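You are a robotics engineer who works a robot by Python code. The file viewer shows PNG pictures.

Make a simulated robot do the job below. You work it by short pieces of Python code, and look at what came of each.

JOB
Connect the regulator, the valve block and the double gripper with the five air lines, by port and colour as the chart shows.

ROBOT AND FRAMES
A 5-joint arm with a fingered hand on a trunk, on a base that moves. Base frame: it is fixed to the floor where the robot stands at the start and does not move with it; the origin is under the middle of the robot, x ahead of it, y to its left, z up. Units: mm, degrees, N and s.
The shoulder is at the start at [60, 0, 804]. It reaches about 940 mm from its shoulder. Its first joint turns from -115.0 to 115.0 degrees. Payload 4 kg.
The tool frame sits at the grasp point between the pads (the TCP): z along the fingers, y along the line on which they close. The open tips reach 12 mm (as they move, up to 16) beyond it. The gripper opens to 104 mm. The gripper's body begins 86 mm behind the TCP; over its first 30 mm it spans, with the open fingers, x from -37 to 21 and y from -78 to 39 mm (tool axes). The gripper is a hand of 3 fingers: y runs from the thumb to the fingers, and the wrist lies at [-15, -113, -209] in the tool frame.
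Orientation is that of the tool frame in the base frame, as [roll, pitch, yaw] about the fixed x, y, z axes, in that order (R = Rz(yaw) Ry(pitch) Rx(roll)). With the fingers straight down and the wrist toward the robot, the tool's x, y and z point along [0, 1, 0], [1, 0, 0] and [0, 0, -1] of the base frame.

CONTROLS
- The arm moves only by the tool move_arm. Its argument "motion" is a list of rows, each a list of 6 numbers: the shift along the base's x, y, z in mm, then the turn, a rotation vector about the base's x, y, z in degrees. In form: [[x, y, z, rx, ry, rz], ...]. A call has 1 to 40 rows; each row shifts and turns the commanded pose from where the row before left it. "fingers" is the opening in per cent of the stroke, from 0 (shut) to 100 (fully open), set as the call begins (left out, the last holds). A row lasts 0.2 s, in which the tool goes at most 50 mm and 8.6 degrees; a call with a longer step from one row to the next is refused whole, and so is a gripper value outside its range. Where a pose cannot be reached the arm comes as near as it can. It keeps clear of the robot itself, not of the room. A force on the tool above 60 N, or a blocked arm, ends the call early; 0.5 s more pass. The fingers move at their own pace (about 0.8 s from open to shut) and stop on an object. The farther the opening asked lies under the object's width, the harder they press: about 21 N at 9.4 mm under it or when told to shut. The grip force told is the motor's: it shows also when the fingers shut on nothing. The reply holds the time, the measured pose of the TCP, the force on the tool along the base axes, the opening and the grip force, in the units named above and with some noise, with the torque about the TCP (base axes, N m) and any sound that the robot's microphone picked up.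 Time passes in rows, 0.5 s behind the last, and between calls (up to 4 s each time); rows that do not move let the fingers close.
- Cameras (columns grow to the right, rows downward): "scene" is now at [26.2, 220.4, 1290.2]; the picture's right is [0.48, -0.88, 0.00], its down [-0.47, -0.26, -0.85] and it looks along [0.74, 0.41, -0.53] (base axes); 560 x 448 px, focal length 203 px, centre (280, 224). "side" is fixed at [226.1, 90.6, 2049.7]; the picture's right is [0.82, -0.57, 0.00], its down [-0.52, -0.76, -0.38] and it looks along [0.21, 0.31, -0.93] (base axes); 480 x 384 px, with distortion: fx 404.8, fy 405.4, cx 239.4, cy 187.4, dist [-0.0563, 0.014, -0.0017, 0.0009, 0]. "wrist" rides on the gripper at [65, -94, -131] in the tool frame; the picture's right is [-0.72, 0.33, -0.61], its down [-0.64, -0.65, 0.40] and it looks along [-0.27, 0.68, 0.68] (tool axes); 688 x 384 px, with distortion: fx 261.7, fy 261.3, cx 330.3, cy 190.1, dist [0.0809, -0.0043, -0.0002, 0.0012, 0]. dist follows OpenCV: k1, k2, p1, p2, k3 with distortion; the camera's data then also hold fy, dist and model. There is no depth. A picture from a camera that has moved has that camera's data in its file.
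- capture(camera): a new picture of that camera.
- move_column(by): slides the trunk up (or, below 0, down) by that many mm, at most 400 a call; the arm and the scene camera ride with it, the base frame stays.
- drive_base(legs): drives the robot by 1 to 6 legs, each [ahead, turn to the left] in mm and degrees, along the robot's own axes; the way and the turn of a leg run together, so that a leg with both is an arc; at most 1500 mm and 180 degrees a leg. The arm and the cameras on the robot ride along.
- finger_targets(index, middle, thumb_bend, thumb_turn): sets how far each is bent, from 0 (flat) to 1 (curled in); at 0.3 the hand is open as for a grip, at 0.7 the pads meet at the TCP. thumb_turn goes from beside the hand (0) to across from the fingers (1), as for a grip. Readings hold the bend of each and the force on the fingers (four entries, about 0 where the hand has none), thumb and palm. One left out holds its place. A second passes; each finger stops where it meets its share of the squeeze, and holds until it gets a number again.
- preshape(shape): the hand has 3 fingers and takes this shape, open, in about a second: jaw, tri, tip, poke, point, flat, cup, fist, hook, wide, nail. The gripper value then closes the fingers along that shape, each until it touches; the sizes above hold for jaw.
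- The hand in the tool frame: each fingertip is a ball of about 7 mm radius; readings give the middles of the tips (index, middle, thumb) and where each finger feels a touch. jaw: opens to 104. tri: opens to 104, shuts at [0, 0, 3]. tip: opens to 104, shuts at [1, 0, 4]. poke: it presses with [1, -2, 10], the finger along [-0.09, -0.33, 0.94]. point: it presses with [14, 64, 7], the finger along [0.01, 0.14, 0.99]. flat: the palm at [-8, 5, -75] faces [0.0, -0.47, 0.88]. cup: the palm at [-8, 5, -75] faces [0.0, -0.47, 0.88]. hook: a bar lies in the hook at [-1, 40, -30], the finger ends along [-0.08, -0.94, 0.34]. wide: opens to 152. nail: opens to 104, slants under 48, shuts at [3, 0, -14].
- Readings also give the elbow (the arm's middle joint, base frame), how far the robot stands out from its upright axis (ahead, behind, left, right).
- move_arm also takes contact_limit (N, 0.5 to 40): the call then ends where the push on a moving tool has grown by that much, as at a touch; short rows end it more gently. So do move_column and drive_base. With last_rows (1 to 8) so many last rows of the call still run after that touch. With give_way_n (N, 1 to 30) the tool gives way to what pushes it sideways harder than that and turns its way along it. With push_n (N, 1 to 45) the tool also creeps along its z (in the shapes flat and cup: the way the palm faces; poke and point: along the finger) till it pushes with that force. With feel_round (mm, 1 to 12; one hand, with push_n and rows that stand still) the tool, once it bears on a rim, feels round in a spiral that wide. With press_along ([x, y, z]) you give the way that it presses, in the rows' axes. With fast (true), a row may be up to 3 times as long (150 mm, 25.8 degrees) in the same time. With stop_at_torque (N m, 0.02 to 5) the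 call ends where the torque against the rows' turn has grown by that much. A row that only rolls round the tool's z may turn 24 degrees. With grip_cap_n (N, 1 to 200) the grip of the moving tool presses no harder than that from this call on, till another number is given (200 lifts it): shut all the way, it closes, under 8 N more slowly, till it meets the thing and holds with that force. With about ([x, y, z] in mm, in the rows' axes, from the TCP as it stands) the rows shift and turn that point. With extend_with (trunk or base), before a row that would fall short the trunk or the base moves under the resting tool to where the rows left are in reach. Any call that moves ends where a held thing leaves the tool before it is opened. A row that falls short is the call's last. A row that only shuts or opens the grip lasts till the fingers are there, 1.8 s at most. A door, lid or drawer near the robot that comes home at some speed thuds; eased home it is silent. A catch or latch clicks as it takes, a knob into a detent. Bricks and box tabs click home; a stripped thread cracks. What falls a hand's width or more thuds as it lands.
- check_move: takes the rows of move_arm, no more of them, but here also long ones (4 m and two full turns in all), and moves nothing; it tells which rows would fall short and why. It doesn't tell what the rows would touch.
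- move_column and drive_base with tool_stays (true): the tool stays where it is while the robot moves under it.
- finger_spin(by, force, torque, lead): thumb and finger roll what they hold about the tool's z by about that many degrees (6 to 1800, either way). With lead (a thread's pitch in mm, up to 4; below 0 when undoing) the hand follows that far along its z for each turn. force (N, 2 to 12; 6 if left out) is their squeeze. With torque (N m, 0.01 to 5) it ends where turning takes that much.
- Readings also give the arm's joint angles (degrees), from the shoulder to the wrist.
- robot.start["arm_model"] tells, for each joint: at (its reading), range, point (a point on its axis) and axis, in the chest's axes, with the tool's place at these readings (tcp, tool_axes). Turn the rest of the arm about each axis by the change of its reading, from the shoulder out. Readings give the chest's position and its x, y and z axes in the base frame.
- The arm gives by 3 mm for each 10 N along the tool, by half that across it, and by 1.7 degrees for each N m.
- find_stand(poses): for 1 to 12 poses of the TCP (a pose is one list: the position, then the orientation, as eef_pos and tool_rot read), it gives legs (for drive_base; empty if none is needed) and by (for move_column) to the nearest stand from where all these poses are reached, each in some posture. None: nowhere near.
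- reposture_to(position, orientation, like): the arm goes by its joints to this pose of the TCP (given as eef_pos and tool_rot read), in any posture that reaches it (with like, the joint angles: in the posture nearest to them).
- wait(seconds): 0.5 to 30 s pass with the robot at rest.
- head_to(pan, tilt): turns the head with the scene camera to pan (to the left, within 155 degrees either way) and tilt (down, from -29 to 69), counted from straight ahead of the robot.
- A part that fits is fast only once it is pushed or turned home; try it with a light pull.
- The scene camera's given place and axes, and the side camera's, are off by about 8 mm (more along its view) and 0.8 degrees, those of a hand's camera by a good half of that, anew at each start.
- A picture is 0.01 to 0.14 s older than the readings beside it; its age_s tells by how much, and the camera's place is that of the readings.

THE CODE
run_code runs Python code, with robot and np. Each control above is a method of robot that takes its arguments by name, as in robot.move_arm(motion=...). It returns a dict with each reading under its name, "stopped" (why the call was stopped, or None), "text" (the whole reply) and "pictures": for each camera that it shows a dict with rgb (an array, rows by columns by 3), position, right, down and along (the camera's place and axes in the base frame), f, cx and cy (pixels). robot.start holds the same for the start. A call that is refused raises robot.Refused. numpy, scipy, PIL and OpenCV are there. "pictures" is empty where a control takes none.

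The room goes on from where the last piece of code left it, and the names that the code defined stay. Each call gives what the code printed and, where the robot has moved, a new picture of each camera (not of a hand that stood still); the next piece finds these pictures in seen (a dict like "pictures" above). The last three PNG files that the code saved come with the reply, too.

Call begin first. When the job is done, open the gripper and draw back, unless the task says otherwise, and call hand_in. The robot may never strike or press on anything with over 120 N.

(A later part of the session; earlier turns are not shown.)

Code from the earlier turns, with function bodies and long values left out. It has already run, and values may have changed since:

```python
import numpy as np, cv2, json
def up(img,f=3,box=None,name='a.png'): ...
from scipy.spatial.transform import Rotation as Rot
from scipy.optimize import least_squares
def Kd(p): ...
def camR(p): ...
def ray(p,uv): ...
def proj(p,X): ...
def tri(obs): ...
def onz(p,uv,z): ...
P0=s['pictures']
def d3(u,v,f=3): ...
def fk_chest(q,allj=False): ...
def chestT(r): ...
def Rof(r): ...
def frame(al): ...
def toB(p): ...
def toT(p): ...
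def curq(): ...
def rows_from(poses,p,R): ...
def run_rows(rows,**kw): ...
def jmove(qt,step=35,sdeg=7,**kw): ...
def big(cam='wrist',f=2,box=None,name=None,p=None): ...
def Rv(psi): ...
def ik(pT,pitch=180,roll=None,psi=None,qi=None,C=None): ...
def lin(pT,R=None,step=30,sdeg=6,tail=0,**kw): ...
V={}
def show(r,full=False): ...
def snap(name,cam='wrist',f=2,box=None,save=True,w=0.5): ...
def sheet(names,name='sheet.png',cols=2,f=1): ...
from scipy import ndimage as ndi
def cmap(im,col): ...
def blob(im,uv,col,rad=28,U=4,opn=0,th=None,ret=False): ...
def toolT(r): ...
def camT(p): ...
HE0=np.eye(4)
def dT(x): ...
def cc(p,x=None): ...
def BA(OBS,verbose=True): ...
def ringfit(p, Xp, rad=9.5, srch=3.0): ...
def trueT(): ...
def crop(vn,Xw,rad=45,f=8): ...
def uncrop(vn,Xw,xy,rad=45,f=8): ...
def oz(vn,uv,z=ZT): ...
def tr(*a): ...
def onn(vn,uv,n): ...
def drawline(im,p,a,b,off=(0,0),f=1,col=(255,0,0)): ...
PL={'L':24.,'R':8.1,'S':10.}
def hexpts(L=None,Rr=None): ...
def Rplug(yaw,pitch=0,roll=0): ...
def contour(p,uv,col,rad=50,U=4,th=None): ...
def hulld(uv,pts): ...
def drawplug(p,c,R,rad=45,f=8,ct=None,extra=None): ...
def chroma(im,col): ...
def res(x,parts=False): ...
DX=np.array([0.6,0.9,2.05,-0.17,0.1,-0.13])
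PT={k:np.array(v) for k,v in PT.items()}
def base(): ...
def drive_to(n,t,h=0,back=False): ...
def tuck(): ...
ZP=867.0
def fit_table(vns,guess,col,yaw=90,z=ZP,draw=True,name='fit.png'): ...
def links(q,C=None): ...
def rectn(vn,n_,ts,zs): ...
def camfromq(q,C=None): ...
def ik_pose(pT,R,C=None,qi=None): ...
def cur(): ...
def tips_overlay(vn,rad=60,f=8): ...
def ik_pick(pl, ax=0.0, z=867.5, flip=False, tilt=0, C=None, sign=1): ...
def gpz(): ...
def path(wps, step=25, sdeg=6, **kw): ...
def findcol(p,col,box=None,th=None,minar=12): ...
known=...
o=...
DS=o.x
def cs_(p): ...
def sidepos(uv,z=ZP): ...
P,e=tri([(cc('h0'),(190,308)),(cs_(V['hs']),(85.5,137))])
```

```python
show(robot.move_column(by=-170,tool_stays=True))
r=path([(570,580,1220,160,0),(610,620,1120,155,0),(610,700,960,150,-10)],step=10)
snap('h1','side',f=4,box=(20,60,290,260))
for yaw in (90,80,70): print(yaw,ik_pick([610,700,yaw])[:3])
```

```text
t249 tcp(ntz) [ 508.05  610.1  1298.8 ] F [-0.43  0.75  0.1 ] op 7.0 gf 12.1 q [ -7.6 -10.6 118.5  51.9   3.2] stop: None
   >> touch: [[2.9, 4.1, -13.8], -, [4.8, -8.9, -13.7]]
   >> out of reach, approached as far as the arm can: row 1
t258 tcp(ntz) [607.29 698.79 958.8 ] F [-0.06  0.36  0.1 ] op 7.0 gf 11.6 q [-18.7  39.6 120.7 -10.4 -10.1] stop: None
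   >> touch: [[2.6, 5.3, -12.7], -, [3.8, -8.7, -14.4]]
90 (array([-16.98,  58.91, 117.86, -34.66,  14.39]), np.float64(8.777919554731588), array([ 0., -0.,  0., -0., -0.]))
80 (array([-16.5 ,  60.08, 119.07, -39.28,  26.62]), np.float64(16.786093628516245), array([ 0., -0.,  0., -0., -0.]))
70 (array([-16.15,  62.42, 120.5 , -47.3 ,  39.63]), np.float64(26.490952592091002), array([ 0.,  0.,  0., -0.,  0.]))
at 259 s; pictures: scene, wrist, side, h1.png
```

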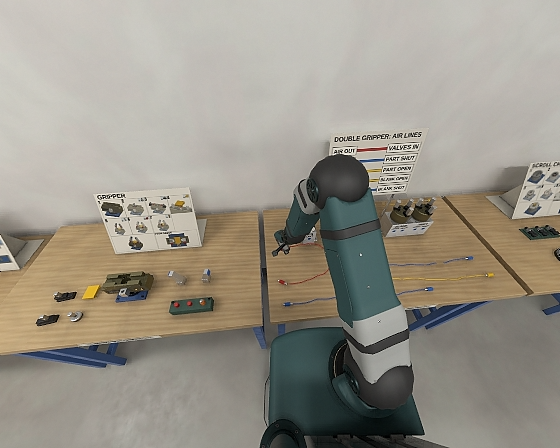

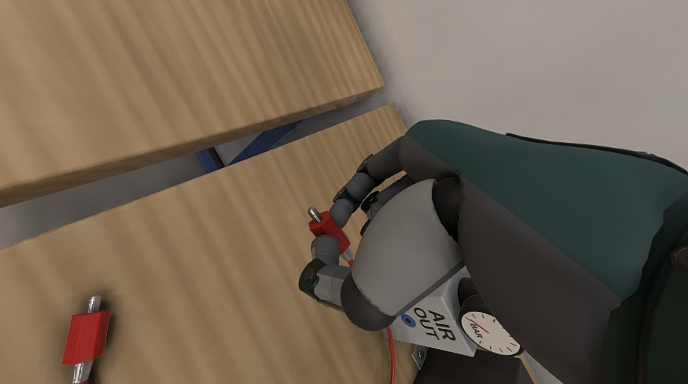

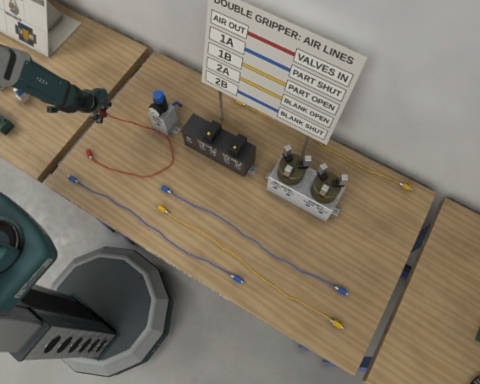

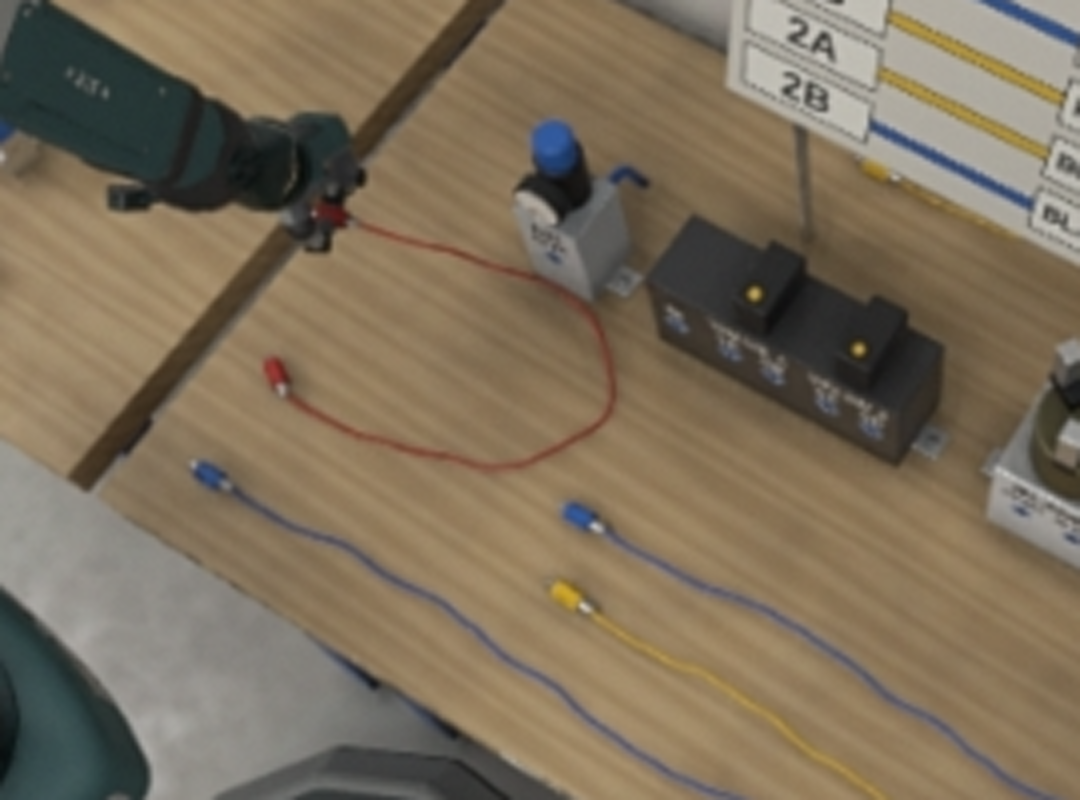

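```python
print(base());show(robot.move_column(by=1070-base()[3],tool_stays=True));print(base())
q,th,e,T=ik_pick([605,705,74.5]);Rp=T[:3,:3];pp=toT(T[:3,3]);print(q,th,links(q))
path([(pp[0],pp[1],pp[2]+30,q[1]+q[2]+q[3],q[4])],step=10)
lin(pp+[0,0,14],R=Rp,step=4,contact_limit=3,grip_cap_n=5)
r=show(robot.move_arm(motion=[[0,0,-1.2,0,0,0]]*13,contact_limit=2.5));print(gpz(),r['finger forces'],r['fingertips'])
snap('i0',save=False)
r=show(robot.move_arm(motion=[[0]*6]*3,fingers=26));snap('i1',save=False)
sheet([tips_overlay('i0',f=6),tips_overlay('i1',f=6)],'tips.png')
```

```text
[  77.51  585.86   -5.53 1265.9 ]
t261 tcp(ntz) [608.71 699.02 960.4 ] F [-1.02 -0.3  -0.1 ] op 7.0 gf 11.8 q [-18.7  39.5 120.7 -10.3 -10.1] stop: None
   >> touch: [[2.6, 5.1, -13.1], -, [3.5, -8.5, -14.1]]
   >> out of reach, approached as far as the arm can: row 1
[  77.51  585.86   -5.53 1265.9 ]
[-16.96  61.28 120.57 -44.31  34.54] 22.506996877098608 {'sh': array([ 137.23,  579.97, 1265.99]), 'el': array([ 446.57,  642.46, 1396.19]), 'wr': array([ 471.92,  647.66, 1040.61]), 'cam': array([518.36, 743.09, 999.27]), 'tcp': array([606.32, 707.9 , 853.11])}
t263 tcp(ntz) [606.45 707.98 881.9 ] F [ 0.38 -0.61  0.1 ] op 7.0 gf 12.1 q [-16.9  56.  123.8 -42.   34.6] stop: None
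   >> touch: [[3.1, 5.0, -12.8], -, [4.2, -9.4, -13.9]]
t265 tcp(ntz) [608.22 707.06 869.8 ] F [0.12 0.5  0.  ] op 7.5 gf 5.0 q [-16.9  58.5 122.3 -43.5  34.3] stop: None
   >> touch: [[2.9, 5.2, -13.4], -, [2.6, -8.4, -14.3]]
t268 tcp(ntz) [606.03 708.28 854.3 ] F [-1.61  0.08  0.8 ] op 7.1 gf 5.2 q [-17.   61.  121.  -44.6  34.4] stop: stopped in row 12: the force on the tool changed by as much as was asked; the commanded pose now lies on the row's line, as far along as the tool got
   >> touch: [[4.0, 3.8, -11.9], -, [4.4, -8.9, -12.9]]
   >> stopped in row 12: the force on the tool changed by as much as was asked; the commanded pose now lies on the row's line, as far along as the tool got
[604.66 704.92 868.03] [4.2, 0.1, 0.0, 0.0, 4.7, 0.1] [[3.7, 7.8, -13.7], [-8.1, -3.0, -58.3], [2.9, -13.9, -15.6]]
t270 tcp(ntz) [606.3  708.38 854.  ] F [-0.39 -0.37 -0.2 ] op 29.7 gf 0.0 q [-17.   61.  120.9 -44.6  34.4] stop: None
   >> mean force: [0.04, 0.09, 0.72]
at 270 s; pictures: scene, wrist, side, tips.png
```

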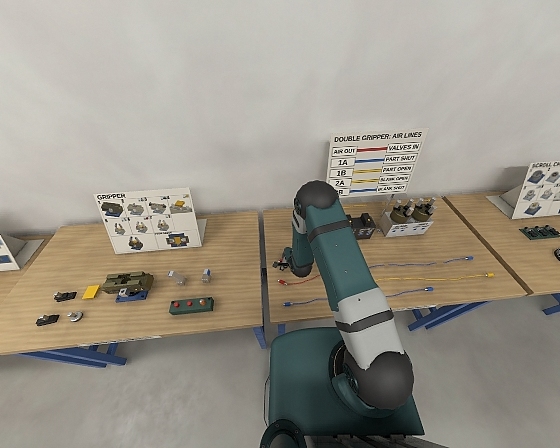

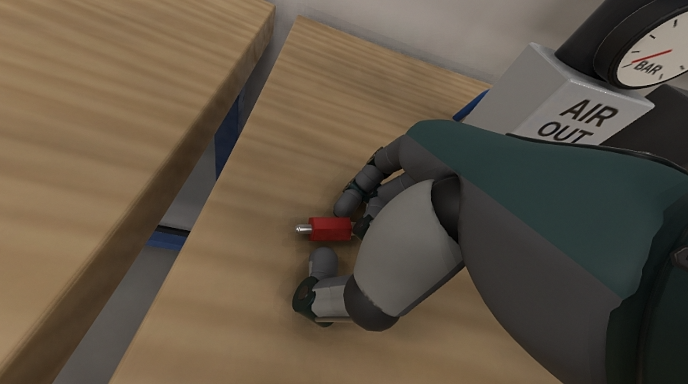

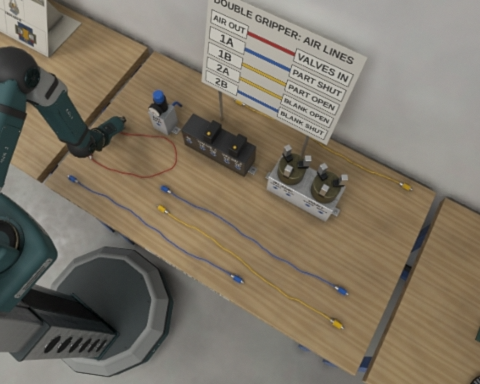

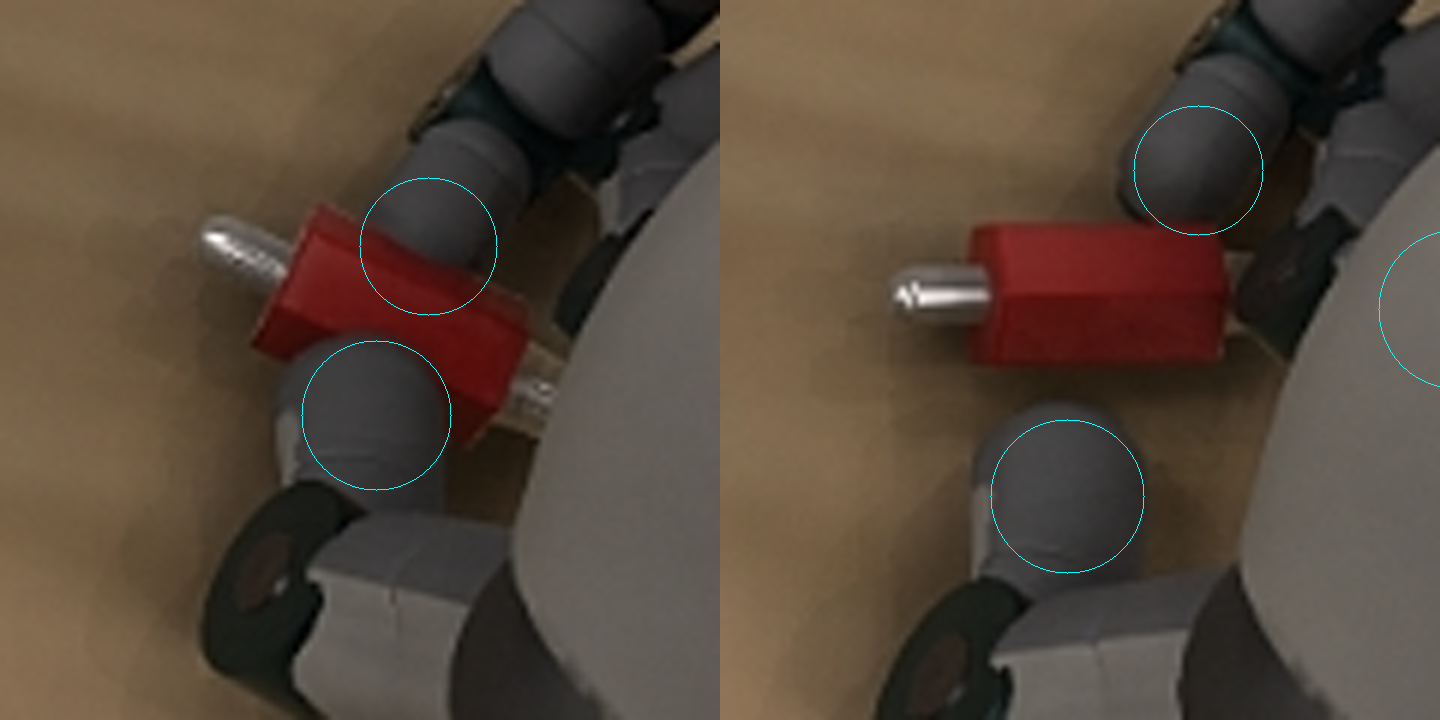

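```python
pl=fit_table(['i1'],[605,705],'r',yaw=95);print(gpz())
g=gpz();p0=toT(cur()[0]);lin(p0+[pl[0]-g[0],pl[1]-g[1],4],step=3)
r=show(robot.move_arm(motion=[[0,0,-1.0,0,0,0]]*8,contact_limit=2.0));print(gpz())
r=show(robot.move_arm(motion=[[0]*6]*4,fingers=0,grip_cap_n=6,push_n=3));print(gpz(),r['finger forces'],r['fingertips'])
snap('i2',save=False)
r=show(robot.move_arm(motion=[[0]*6]*3,fingers=0,grip_cap_n=14))
r=show(robot.move_arm(motion=[[0,0,4,0,0,0]]*2+[[0,0,8,0,0,0]]*4));print(gpz(),r['finger forces'],r['fingertips'])
snap('i3',save=False)
sheet([tips_overlay('i2',f=6),tips_overlay('i3',f=6)],'tips.png')
```

```text
plug [606.43 708.82 105.46] med res 0.28
[604.84 705.   867.86]
t272 tcp(ntz) [608.16 711.49 858.3 ] F [ 0.52  0.42 -0.2 ] op 28.4 gf 0.0 q [-17.3  60.3 120.8 -43.9  34.6] stop: None
t274 tcp(ntz) [608.32 713.51 853.4 ] F [ 0.36 -0.17  2.2 ] op 27.3 gf 0.0 q [-17.5  61.1 120.3 -44.   34.8] stop: stopped in row 7: the force on the tool changed by as much as was asked; the commanded pose now lies on the row's line, as far along as the tool got
   >> touch: [-, [-9.4, 5.7, -23.4], [-2.1, -24.1, -7.3]]
   >> stopped in row 7: the force on the tool changed by as much as was asked; the commanded pose now lies on the row's line, as far along as the tool got
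[606.72 709.23 869.02]
t276 tcp(ntz) [608.3  712.74 854.1 ] F [-0.14  0.17  2.5 ] op 13.1 gf 5.6 q [-17.5  61.3 120.2 -44.1  34.8] stop: None
   >> mean force: [-0.27, -0.71, 3.45]
   >> touch: [[1.8, 7.4, -13.7], -, [3.5, -10.7, -11.1]]
[607.8  708.87 867.38] [5.2, 0.0, 0.1, 0.0, 7.3, 0.0] [[2.6, 12.7, -14.1], [-9.1, -2.5, -57.0], [3.2, -14.9, -16.3]]
t277 tcp(ntz) [608.44 712.57 854.2 ] F [-0.45 -1.22  2.7 ] op 11.3 gf 14.1 q [-17.5  61.3 120.2 -44.1  34.8] stop: None
   >> mean force: [-0.61, -1.05, 3.07]
   >> touch: [[3.0, 7.3, -14.4], -, [5.1, -10.3, -11.2]]
t279 tcp(ntz) [609.19 713.   890.9 ] F [ 0.7   0.34 -0.3 ] op 9.6 gf 6.0 q [-17.5  54.5 124.1 -41.3  34.7] stop: None
   >> touch: [[1.0, 5.9, -10.3], -, [4.2, -8.2, -10.3]]
[607.68 709.22 904.98] [5.2, 0.0, 0.1, 0.1, 5.0, 0.1] [[3.1, 10.5, -13.7], [-9.4, -1.9, -58.3], [2.7, -14.0, -16.0]]
at 279 s; pictures: scene, wrist, side, fit.png, tips.png
```

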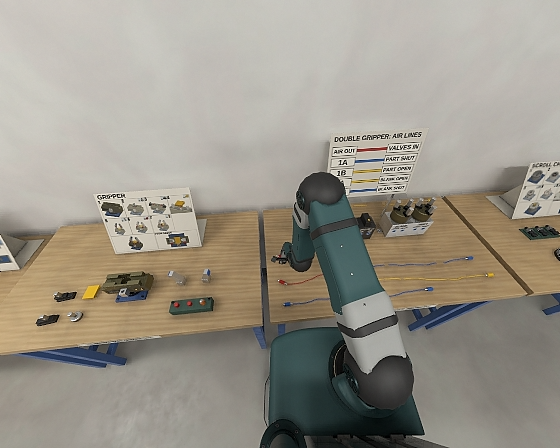

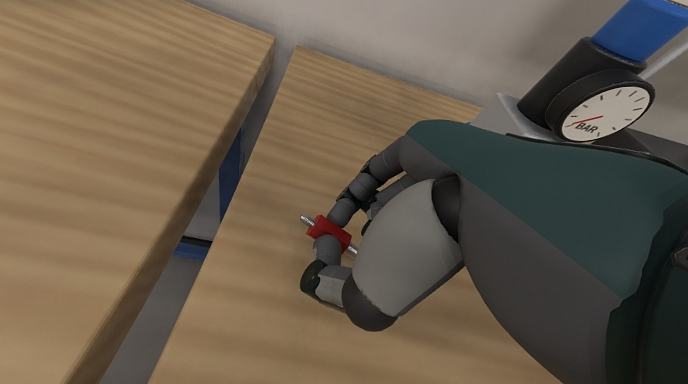

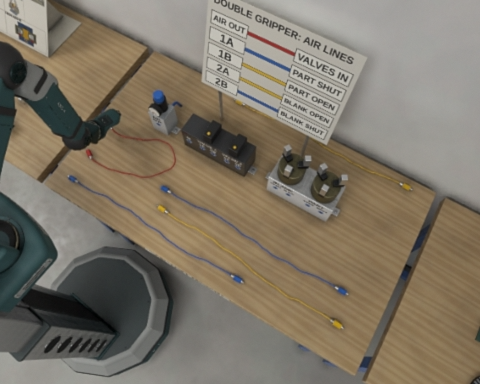

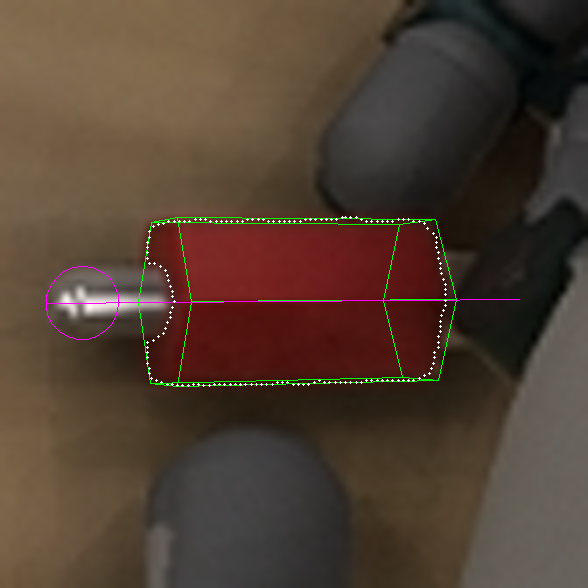

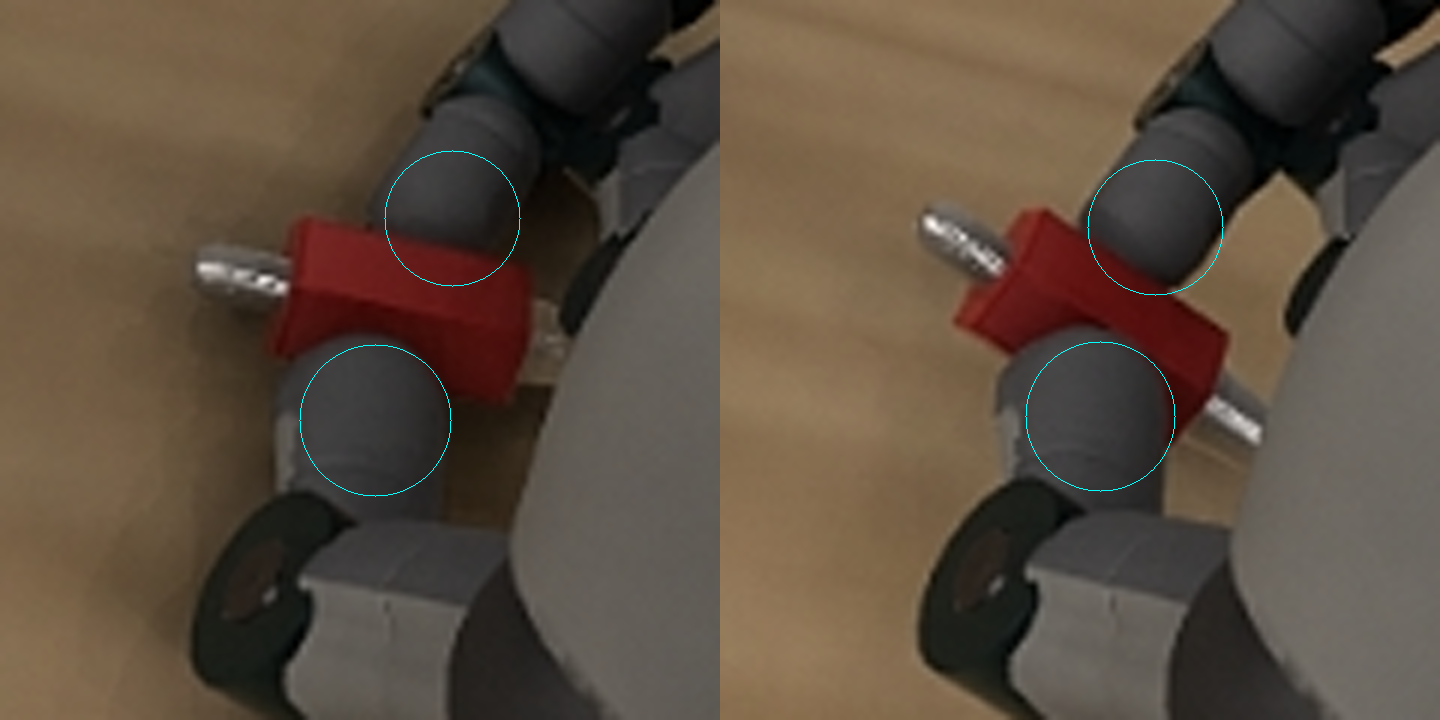

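```python
def toolcam(vn):
    # wrist camera expressed in the tool frame
    T=HE0@dT(DX);p=dict(V[vn]);p['position']=T[:3,3];p['right'],p['down'],p['along']=T[:3,:3].T;return p
def Rin(th,sk,ro): return Rot.from_euler('YZX',[-th,sk,ro],degrees=True).as_matrix()
def fit_hand(vn,col,th0=20,draw=True,name='hand.png',tip=None):
    p=toolcam(vn);ft=np.array(V[vn]['r']['fingertips']);mid=(ft[0]+ft[2])/2+[0,0.4,0]
    ct=contour(p,proj(p,mid+[5,0,0])[0],col,rad=45,th={'b':3,'r':22,'y':36}[col])
    # leave out what borders on the thumb or finger
    keep=np.ones(len(ct),bool)
    for t,rr in((ft[2],10.5),(ft[0],8.3)):
        uv=proj(p,t)[0];keep&=np.linalg.norm(ct-uv,axis=1)>rr*p['f']/np.linalg.norm(t-p['position'])*(1 if t is not ft[0] and rr>10 else 0)
    ct=ct[keep]
    def res(x):
        R=Rin(*x[3:6]);P=x[:3]+hexpts(PL['L']-.3,PL['R']-.15)@R.T
        e=hulld(proj(p,P),ct);e=np.where(e<0,-.6*np.tanh(-e/.6),e)*5/np.sqrt(len(e))*2
        ex=[] if tip is None else (proj(p,x[:3]+R[:,0]*(PL['L']/2+PL['S']-3))[0]-tip)*1.5
        return np.r_[e,ex,(x[:3]-mid)@R[:,1]*0+(x[1]-mid[1])/.7*.5,x[4]/4*.5,(x[5]-30)/12*.5,(x[2]-mid[2])/3*.5]
    o=min([least_squares(res,np.r_[mid+[dx,0,dz],th0+dt,0,30],x_scale=[1,1,1,3,3,8]) for dx in(-2,2) for dz in(0,3) for dt in(-12,0,12)],key=lambda o:o.cost)
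    x=o.x;R=Rin(*x[3:6]);H={'c':x[:3],'a':R[:,0],'tip':x[:3]+R[:,0]*(PL['L']/2+PL['S']),'x':x}
    print('in hand: c',x[:3],'theta %.1f skew %.1f roll %.0f'%tuple(x[3:6]),'tip',H['tip'],'cost %.2f'%o.cost)
    if draw:
        a=drawplug(p,x[:3],R,rad=36,f=10,ct=ct);u,v=np.round(proj(p,x[:3])[0]).astype(int)
        b=cv2.resize(p['rgb'][v-36:v+36,u-36:u+36],None,fx=10,fy=10,interpolation=cv2.INTER_CUBIC);b=np.clip(b*1.5,0,255).astype(np.uint8)
        sheet([a,b],name);H['uv0']=(u-36,v-36)
    return H
H=fit_hand('g9','r',th0=0,name='hand0.png');H=fit_hand('i3','r')
```

```text
in hand: c [  4.33  -3.54 -12.85] theta -3.7 skew 2.2 roll 42 tip [ 26.02  -2.7  -14.27] cost 6.06
in hand: c [  4.05  -2.04 -10.  ] theta 7.1 skew -1.5 roll 3 tip [25.62 -2.6  -7.29] cost 5.34
at 279 s; pictures: hand0.png, hand.png
```

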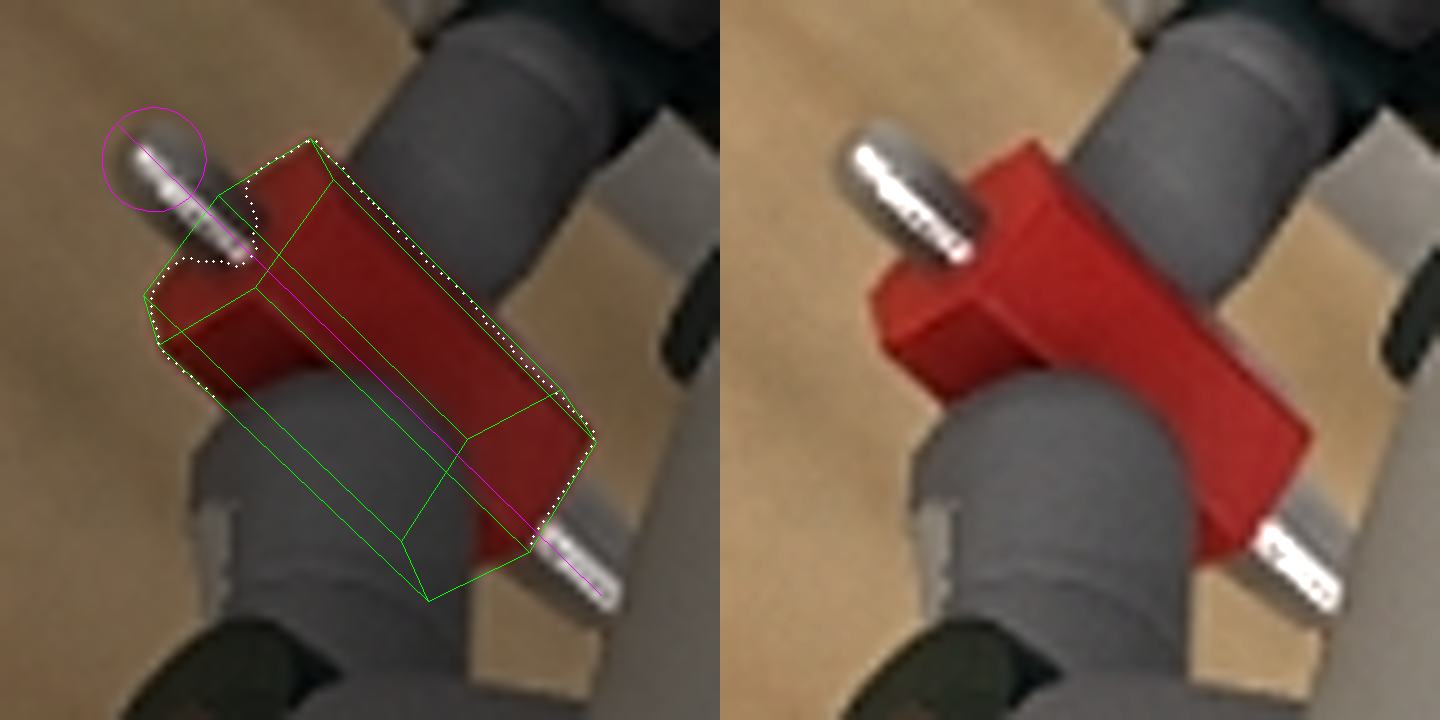

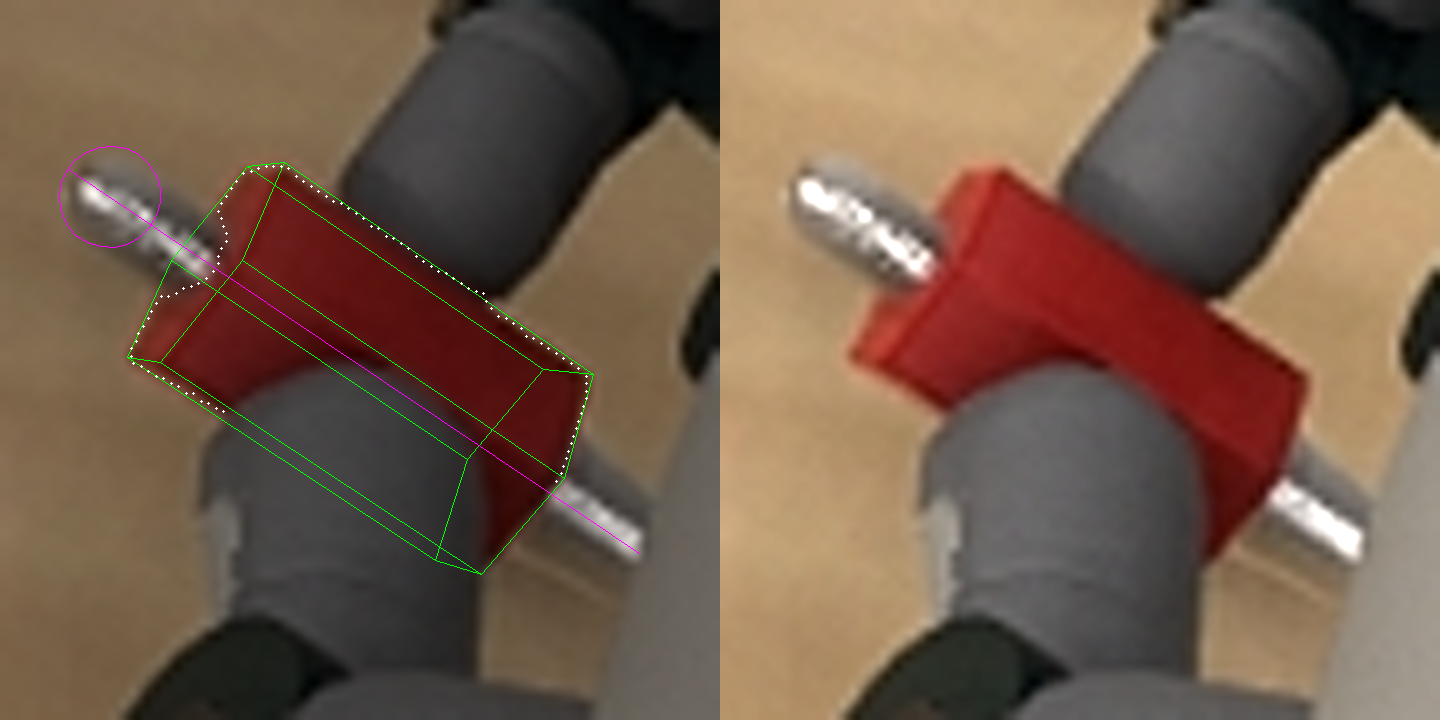

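```python
q,th,e,T=ik_pick([615,715,75],tilt=-4);Rp=T[:3,:3];pp=toT(T[:3,3]);print(q,th)
lin(pp+[0,0,14],R=Rp,step=5)
r=show(robot.move_arm(motion=[[0,0,-1.2,0,0,0]]*13,contact_limit=2.5));print(gpz(),r['finger forces'],r['fingertips'])
snap('i0',save=False)
r=show(robot.move_arm(motion=[[0]*6]*3,fingers=16,push_n=3));print(gpz(),r['fingertips']);snap('i1',save=False,w=0)
r=show(robot.move_arm(motion=[[0]*6]*4,fingers=0,grip_cap_n=6,push_n=3));print(gpz(),r['finger forces'],r['fingertips'])
snap('i2',save=False)
sheet([tips_overlay(v,rad=45,f=5) for v in('i0','i1','i2')],'tips.png',cols=3)
H=fit_hand('i2','r')
```

```text
[-17.86  60.03 117.19 -35.33  34.99] 20.81993294620567
t281 tcp(ntz) [614.96 718.38 868.5 ] F [ 0.41 -0.08 -0.9 ] op 9.5 gf 6.1 q [-17.9  57.1 118.9 -34.   35. ] stop: None
   >> touch: [[1.1, 6.2, -9.9], -, [5.1, -8.4, -9.8]]
t284 tcp(ntz) [615.15 717.85 857.8 ] F [ 0.37 -0.39  0.5 ] op 9.1 gf 8.1 q [-17.9  59.  117.9 -34.9  35. ] stop: stopped in row 11: the force on the tool changed by as much as was asked; the commanded pose now lies on the row's line, as far along as the tool got
   >> touch: [[1.2, 4.6, -10.1], -, [5.5, -8.4, -11.3]]
   >> stopped in row 11: the force on the tool changed by as much as was asked; the commanded pose now lies on the row's line, as far along as the tool got
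[613.91 715.87 871.44] [9.2, 0.0, 0.0, 0.1, 8.8, 0.0] [[3.1, 10.4, -13.9], [-9.4, -1.9, -58.3], [2.7, -14.0, -16.0]]
t285 tcp(ntz) [614.85 718.87 856.6 ] F [ 1.17 -0.1   0.4 ] op 17.2 gf 0.2 q [-17.9  59.2 117.8 -35.   35. ] stop: None
   >> mean force: [-0.17, 0.16, 0.26]
[614.71 716.2  870.83] [[2.9, 15.1, -14.4], [-8.6, -4.2, -47.4], [3.2, -17.3, -14.8]]
t287 tcp(ntz) [614.89 719.18 856.9 ] F [-0.6  -0.83  3.7 ] op 11.6 gf 6.3 q [-18.   59.2 117.8 -35.   35. ] stop: None
   >> mean force: [0.15, -0.62, 3.36]
   >> touch: [[0.7, 6.7, -10.2], -, [5.4, -9.1, -7.8]]
[614.69 716.47 871.17] [5.7, 0.0, 0.0, 0.0, 5.9, 0.1] [[3.8, 11.4, -14.2], [-9.1, -3.0, -58.0], [3.0, -14.4, -15.4]]
in hand: c [  4.67  -2.19 -10.48] theta 39.2 skew 1.8 roll 46 tip [21.51 -1.52  3.27] cost 4.26
at 288 s; pictures: scene, wrist, side, tips.png, hand.png
```

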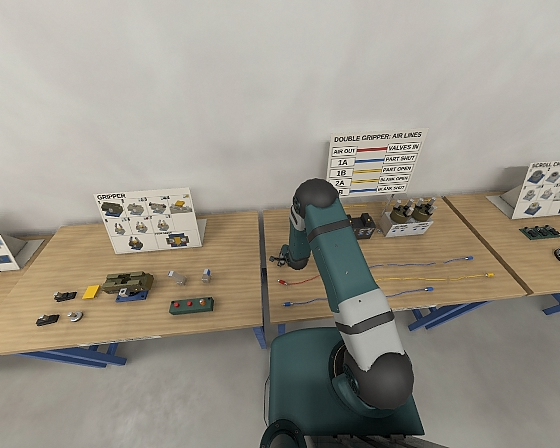

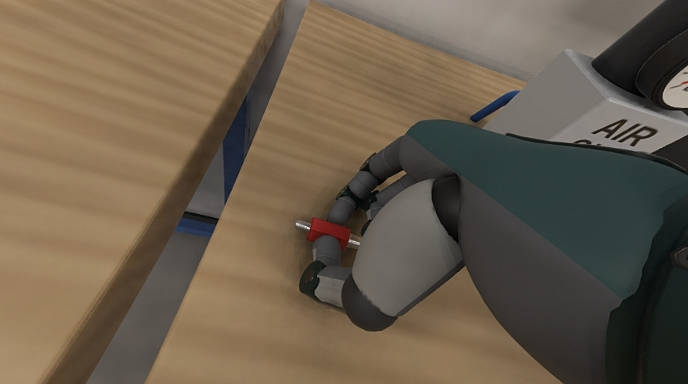

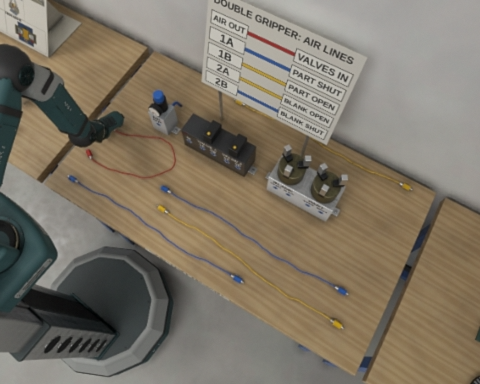

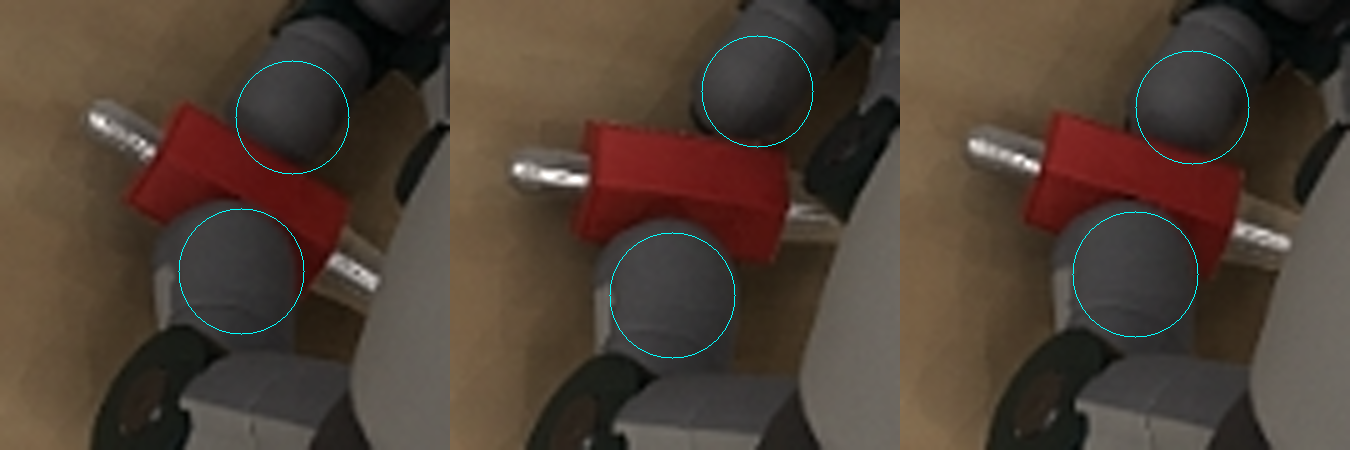

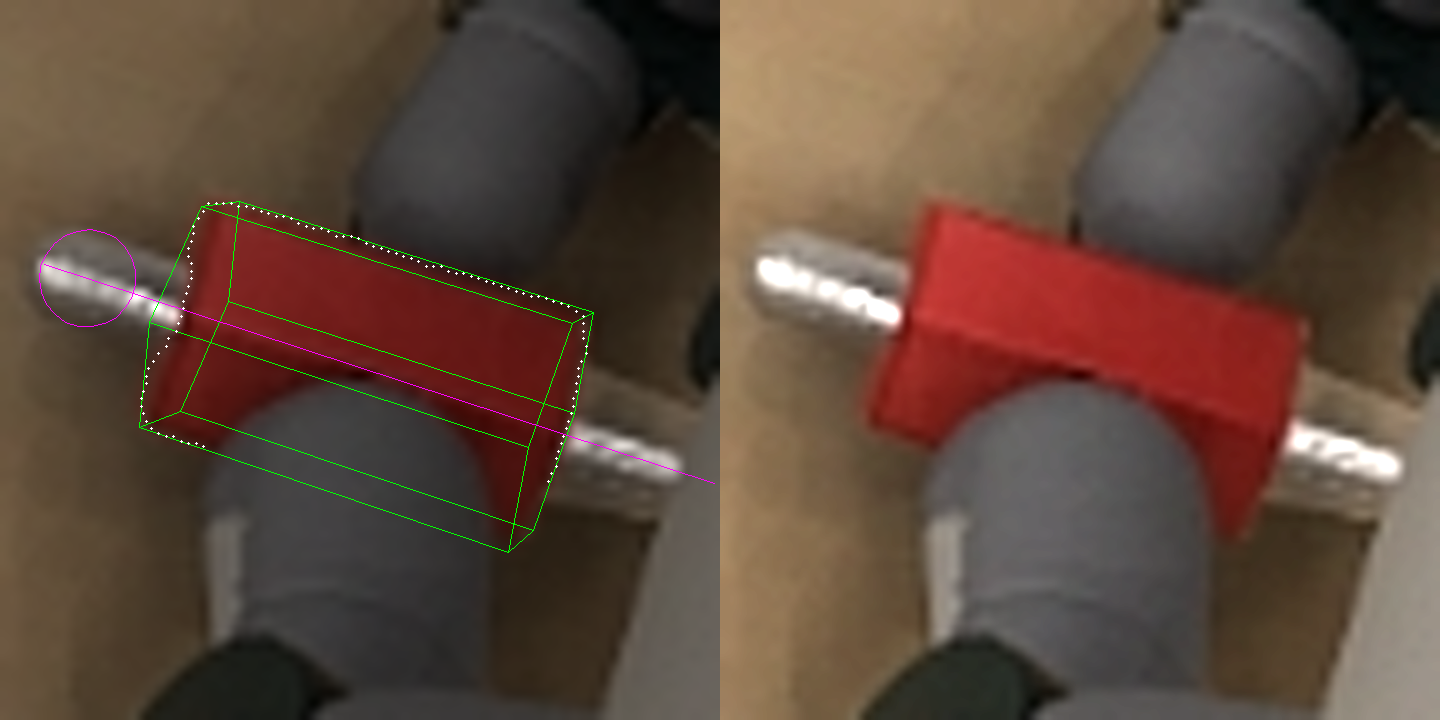

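```python
r=show(robot.move_arm(motion=[[0]*6]*3,fingers=28))
r=show(robot.move_arm(motion=[[0,0,6,0,0,0]]*5))
snap('i4',save=False);pl=fit_table(['i4'],[616,719],'r',yaw=100)
print(ik_pick(pl,tilt=-3)[:3])
```

```text
t289 tcp(ntz) [615.08 718.65 855.1 ] F [-0.08 -0.18 -0.1 ] op 30.2 gf 0.1 q [-17.9  59.3 117.7 -35.   35. ] stop: None
   >> mean force: [0.17, -0.06, 0.87]
t290 tcp(ntz) [614.51 718.37 885.5 ] F [ 0.48  0.33 -0.5 ] op 30.2 gf 0.0 q [-18.   54.2 120.6 -32.9  35. ] stop: None
plug [614.59 719.58  93.23] med res 0.78
(array([-19.15,  58.47, 114.7 , -27.84,  13.03]), np.float64(7.391933031983437), array([ 0.,  0., -0., -0., -0.]))
at 291 s; pictures: scene, wrist, side, fit.png
```

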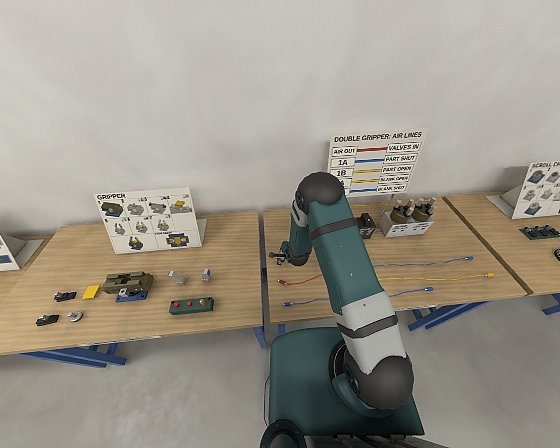

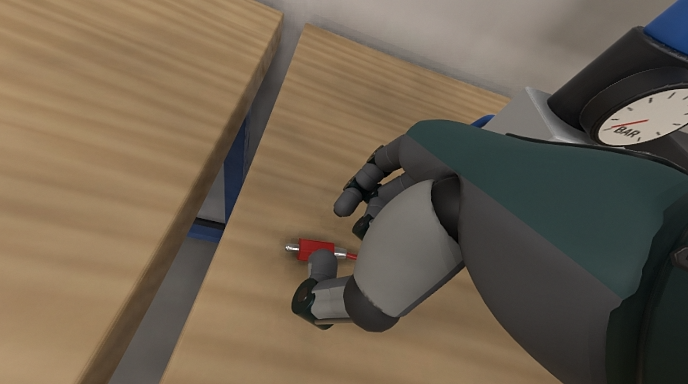

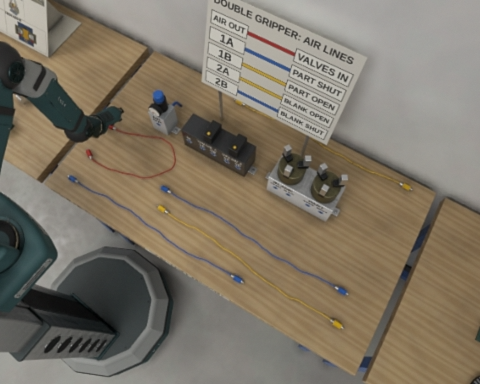

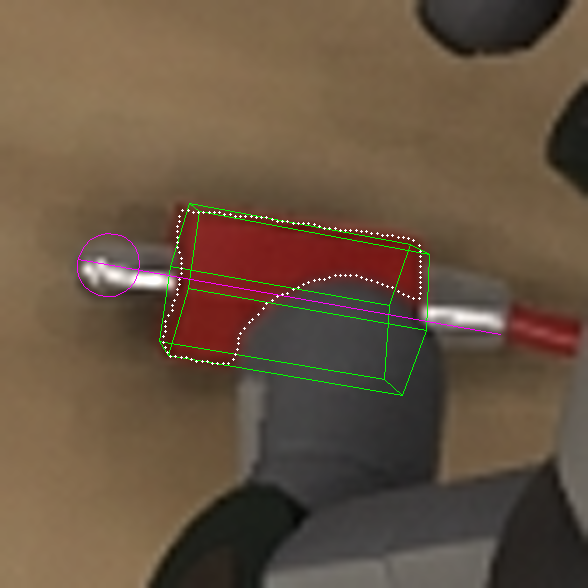

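```python
def hover(pl,col,tilt=-3,flip=False,name='hv',first=True):
    q,th,e,T=ik_pick(pl,tilt=tilt,flip=flip);a=toT(Rplug(pl[2])[:,0]);pp=toT(T[:3,3]);pt=q[1]+q[2]+q[3]
    print('plan q',q,'theta %.1f'%th,'err %.1f'%np.abs(e).max())
    w=pp-a*22+[0,0,32]
    if first: path([(*(w+[0,0,50]),pt,q[4])],step=25)
    path([(*w,pt,q[4])],step=10,contact_limit=4)
    snap(name,save=False);return fit_table([name],pl,col,yaw=pl[2])
def pick(pl,col,tilt=-3,flip=False,ax=0,cap=6,cap2=21):
    q,th,e,T=ik_pick(pl,tilt=tilt,flip=flip,ax=ax);Rp=T[:3,:3];pp=toT(T[:3,3]);print('theta %.1f'%th,'err %.1f'%np.abs(e).max())
    tgt=np.array([pl[0],pl[1]])-toT(Rplug(pl[2])[:,0])[:2]*ax
    lin(pp+[0,0,17],R=Rp,step=6,contact_limit=3)
    g=gpz();p0=toT(cur()[0]);lin(p0+[tgt[0]-g[0],tgt[1]-g[1],878-g[2]],step=3,contact_limit=3)
    r=show(robot.move_arm(motion=[[0,0,-1.2,0,0,0]]*11,contact_limit=2.5));g=gpz();print('touch at',g,'xy err',g[:2]-tgt)
    snap('pk0',save=False,w=0)
    if g[2]>871: print('too high');sheet([tips_overlay('pk0',rad=45,f=8)],'tips.png',cols=1);return False
    r=show(robot.move_arm(motion=[[0]*6]*4,fingers=0,grip_cap_n=cap,push_n=3));print(gpz())
    snap('pk1',save=False,w=0)
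    r=show(robot.move_arm(motion=[[0,0,3,0,0,0]]*3))
    r=show(robot.move_arm(motion=[[0]*6]*3,fingers=0,grip_cap_n=cap2))
    r=show(robot.move_arm(motion=[[0,0,7,0,0,0]]*3));print(r['finger forces'])
    snap('pk2',save=False)
    sheet([tips_overlay(v,rad=45,f=5) for v in('pk0','pk1','pk2')],'tips.png',cols=3)
    return True
pl=hover([615,719.5,95],'r',first=False)
ok=pick(pl,'r')
if ok: H=fit_hand('pk2','r',th0=5)
```

```text
plan q [-19.22  58.39 114.44 -27.3   10.89] theta 6.2 err 0.0
t293 tcp(ntz) [617.78 695.52 885.2 ] F [-0.01 -0.98 -0.1 ] op 30.2 gf 0.1 q [-16.6  52.7 118.3 -25.6  11. ] stop: None
plug [615.23 718.37  96.46] med res 0.20
theta 5.1 err 0.0
t295 tcp(ntz) [615.14 719.51 866.9 ] F [ 0.25 -0.89 -0.6 ] op 30.2 gf 0.1 q [-19.3  55.6 115.8 -25.7   9.1] stop: None
t296 tcp(ntz) [614.64 717.21 863.6 ] F [-0.45  0.21 -0.1 ] op 30.2 gf 0.1 q [-19.2  56.3 115.5 -26.1   9. ] stop: None
t298 tcp(ntz) [616.86 717.73 854.3 ] F [1.45 0.76 1.8 ] op 29.4 gf 0.0 q [-19.2  58.  114.4 -26.8   9. ] stop: stopped in row 11: the force on the tool changed by as much as was asked; the commanded pose now lies on the row's line, as far along as the tool got
   >> touch: [[3.3, 19.9, -6.3], -, -]
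   >> stopped in row 11: the force on the tool changed by as much as was asked; the commanded pose now lies on the row's line, as far along as the tool got
touch at [616.69 719.09 869.2 ] xy err [1.45 0.72]
t301 tcp(ntz) [615.25 716.38 853.3 ] F [-0.72 -1.1   3.1 ] op 10.1 gf 5.5 q [-19.2  58.1 114.4 -26.8   9. ] stop: None
   >> mean force: [-0.59, -1.01, 2.78]
   >> touch: [[3.3, 6.4, -15.6], -, [3.4, -9.6, -13.4]]
[614.42 717.37 868.04]
t302 tcp(ntz) [616.17 718.15 862.2 ] F [ 0.41 -0.3  -0.4 ] op 9.8 gf 5.5 q [-19.2  56.7 115.2 -26.2   9. ] stop: None
   >> touch: [[2.9, 6.3, -15.2], -, [3.6, -9.0, -13.3]]
t302 tcp(ntz) [615.91 718.06 861.8 ] F [ 0.41 -0.08 -0.8 ] op 7.9 gf 21.3 q [-19.2  56.7 115.2 -26.2   9. ] stop: None
   >> mean force: [0.16, 0.0, 0.02]
   >> touch: [[3.4, 6.2, -13.8], -, [3.6, -8.6, -14.3]]
t303 tcp(ntz) [618.12 717.59 882.3 ] F [-1.13  0.41  0.5 ] op 7.3 gf 21.0 q [-19.1  53.3 116.8 -24.5   8.9] stop: None
   >> touch: [[3.0, 5.9, -14.1], -, [2.9, -9.0, -13.7]]
[18.2, 0.0, 0.0, 0.0, 18.0, 0.0]
in hand: c [  5.7   -2.99 -13.69] theta 4.1 skew -1.2 roll 45 tip [ 27.39  -3.45 -12.13] cost 4.91
at 304 s; pictures: scene, wrist, side, fit.png, tips.png, hand.png
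```

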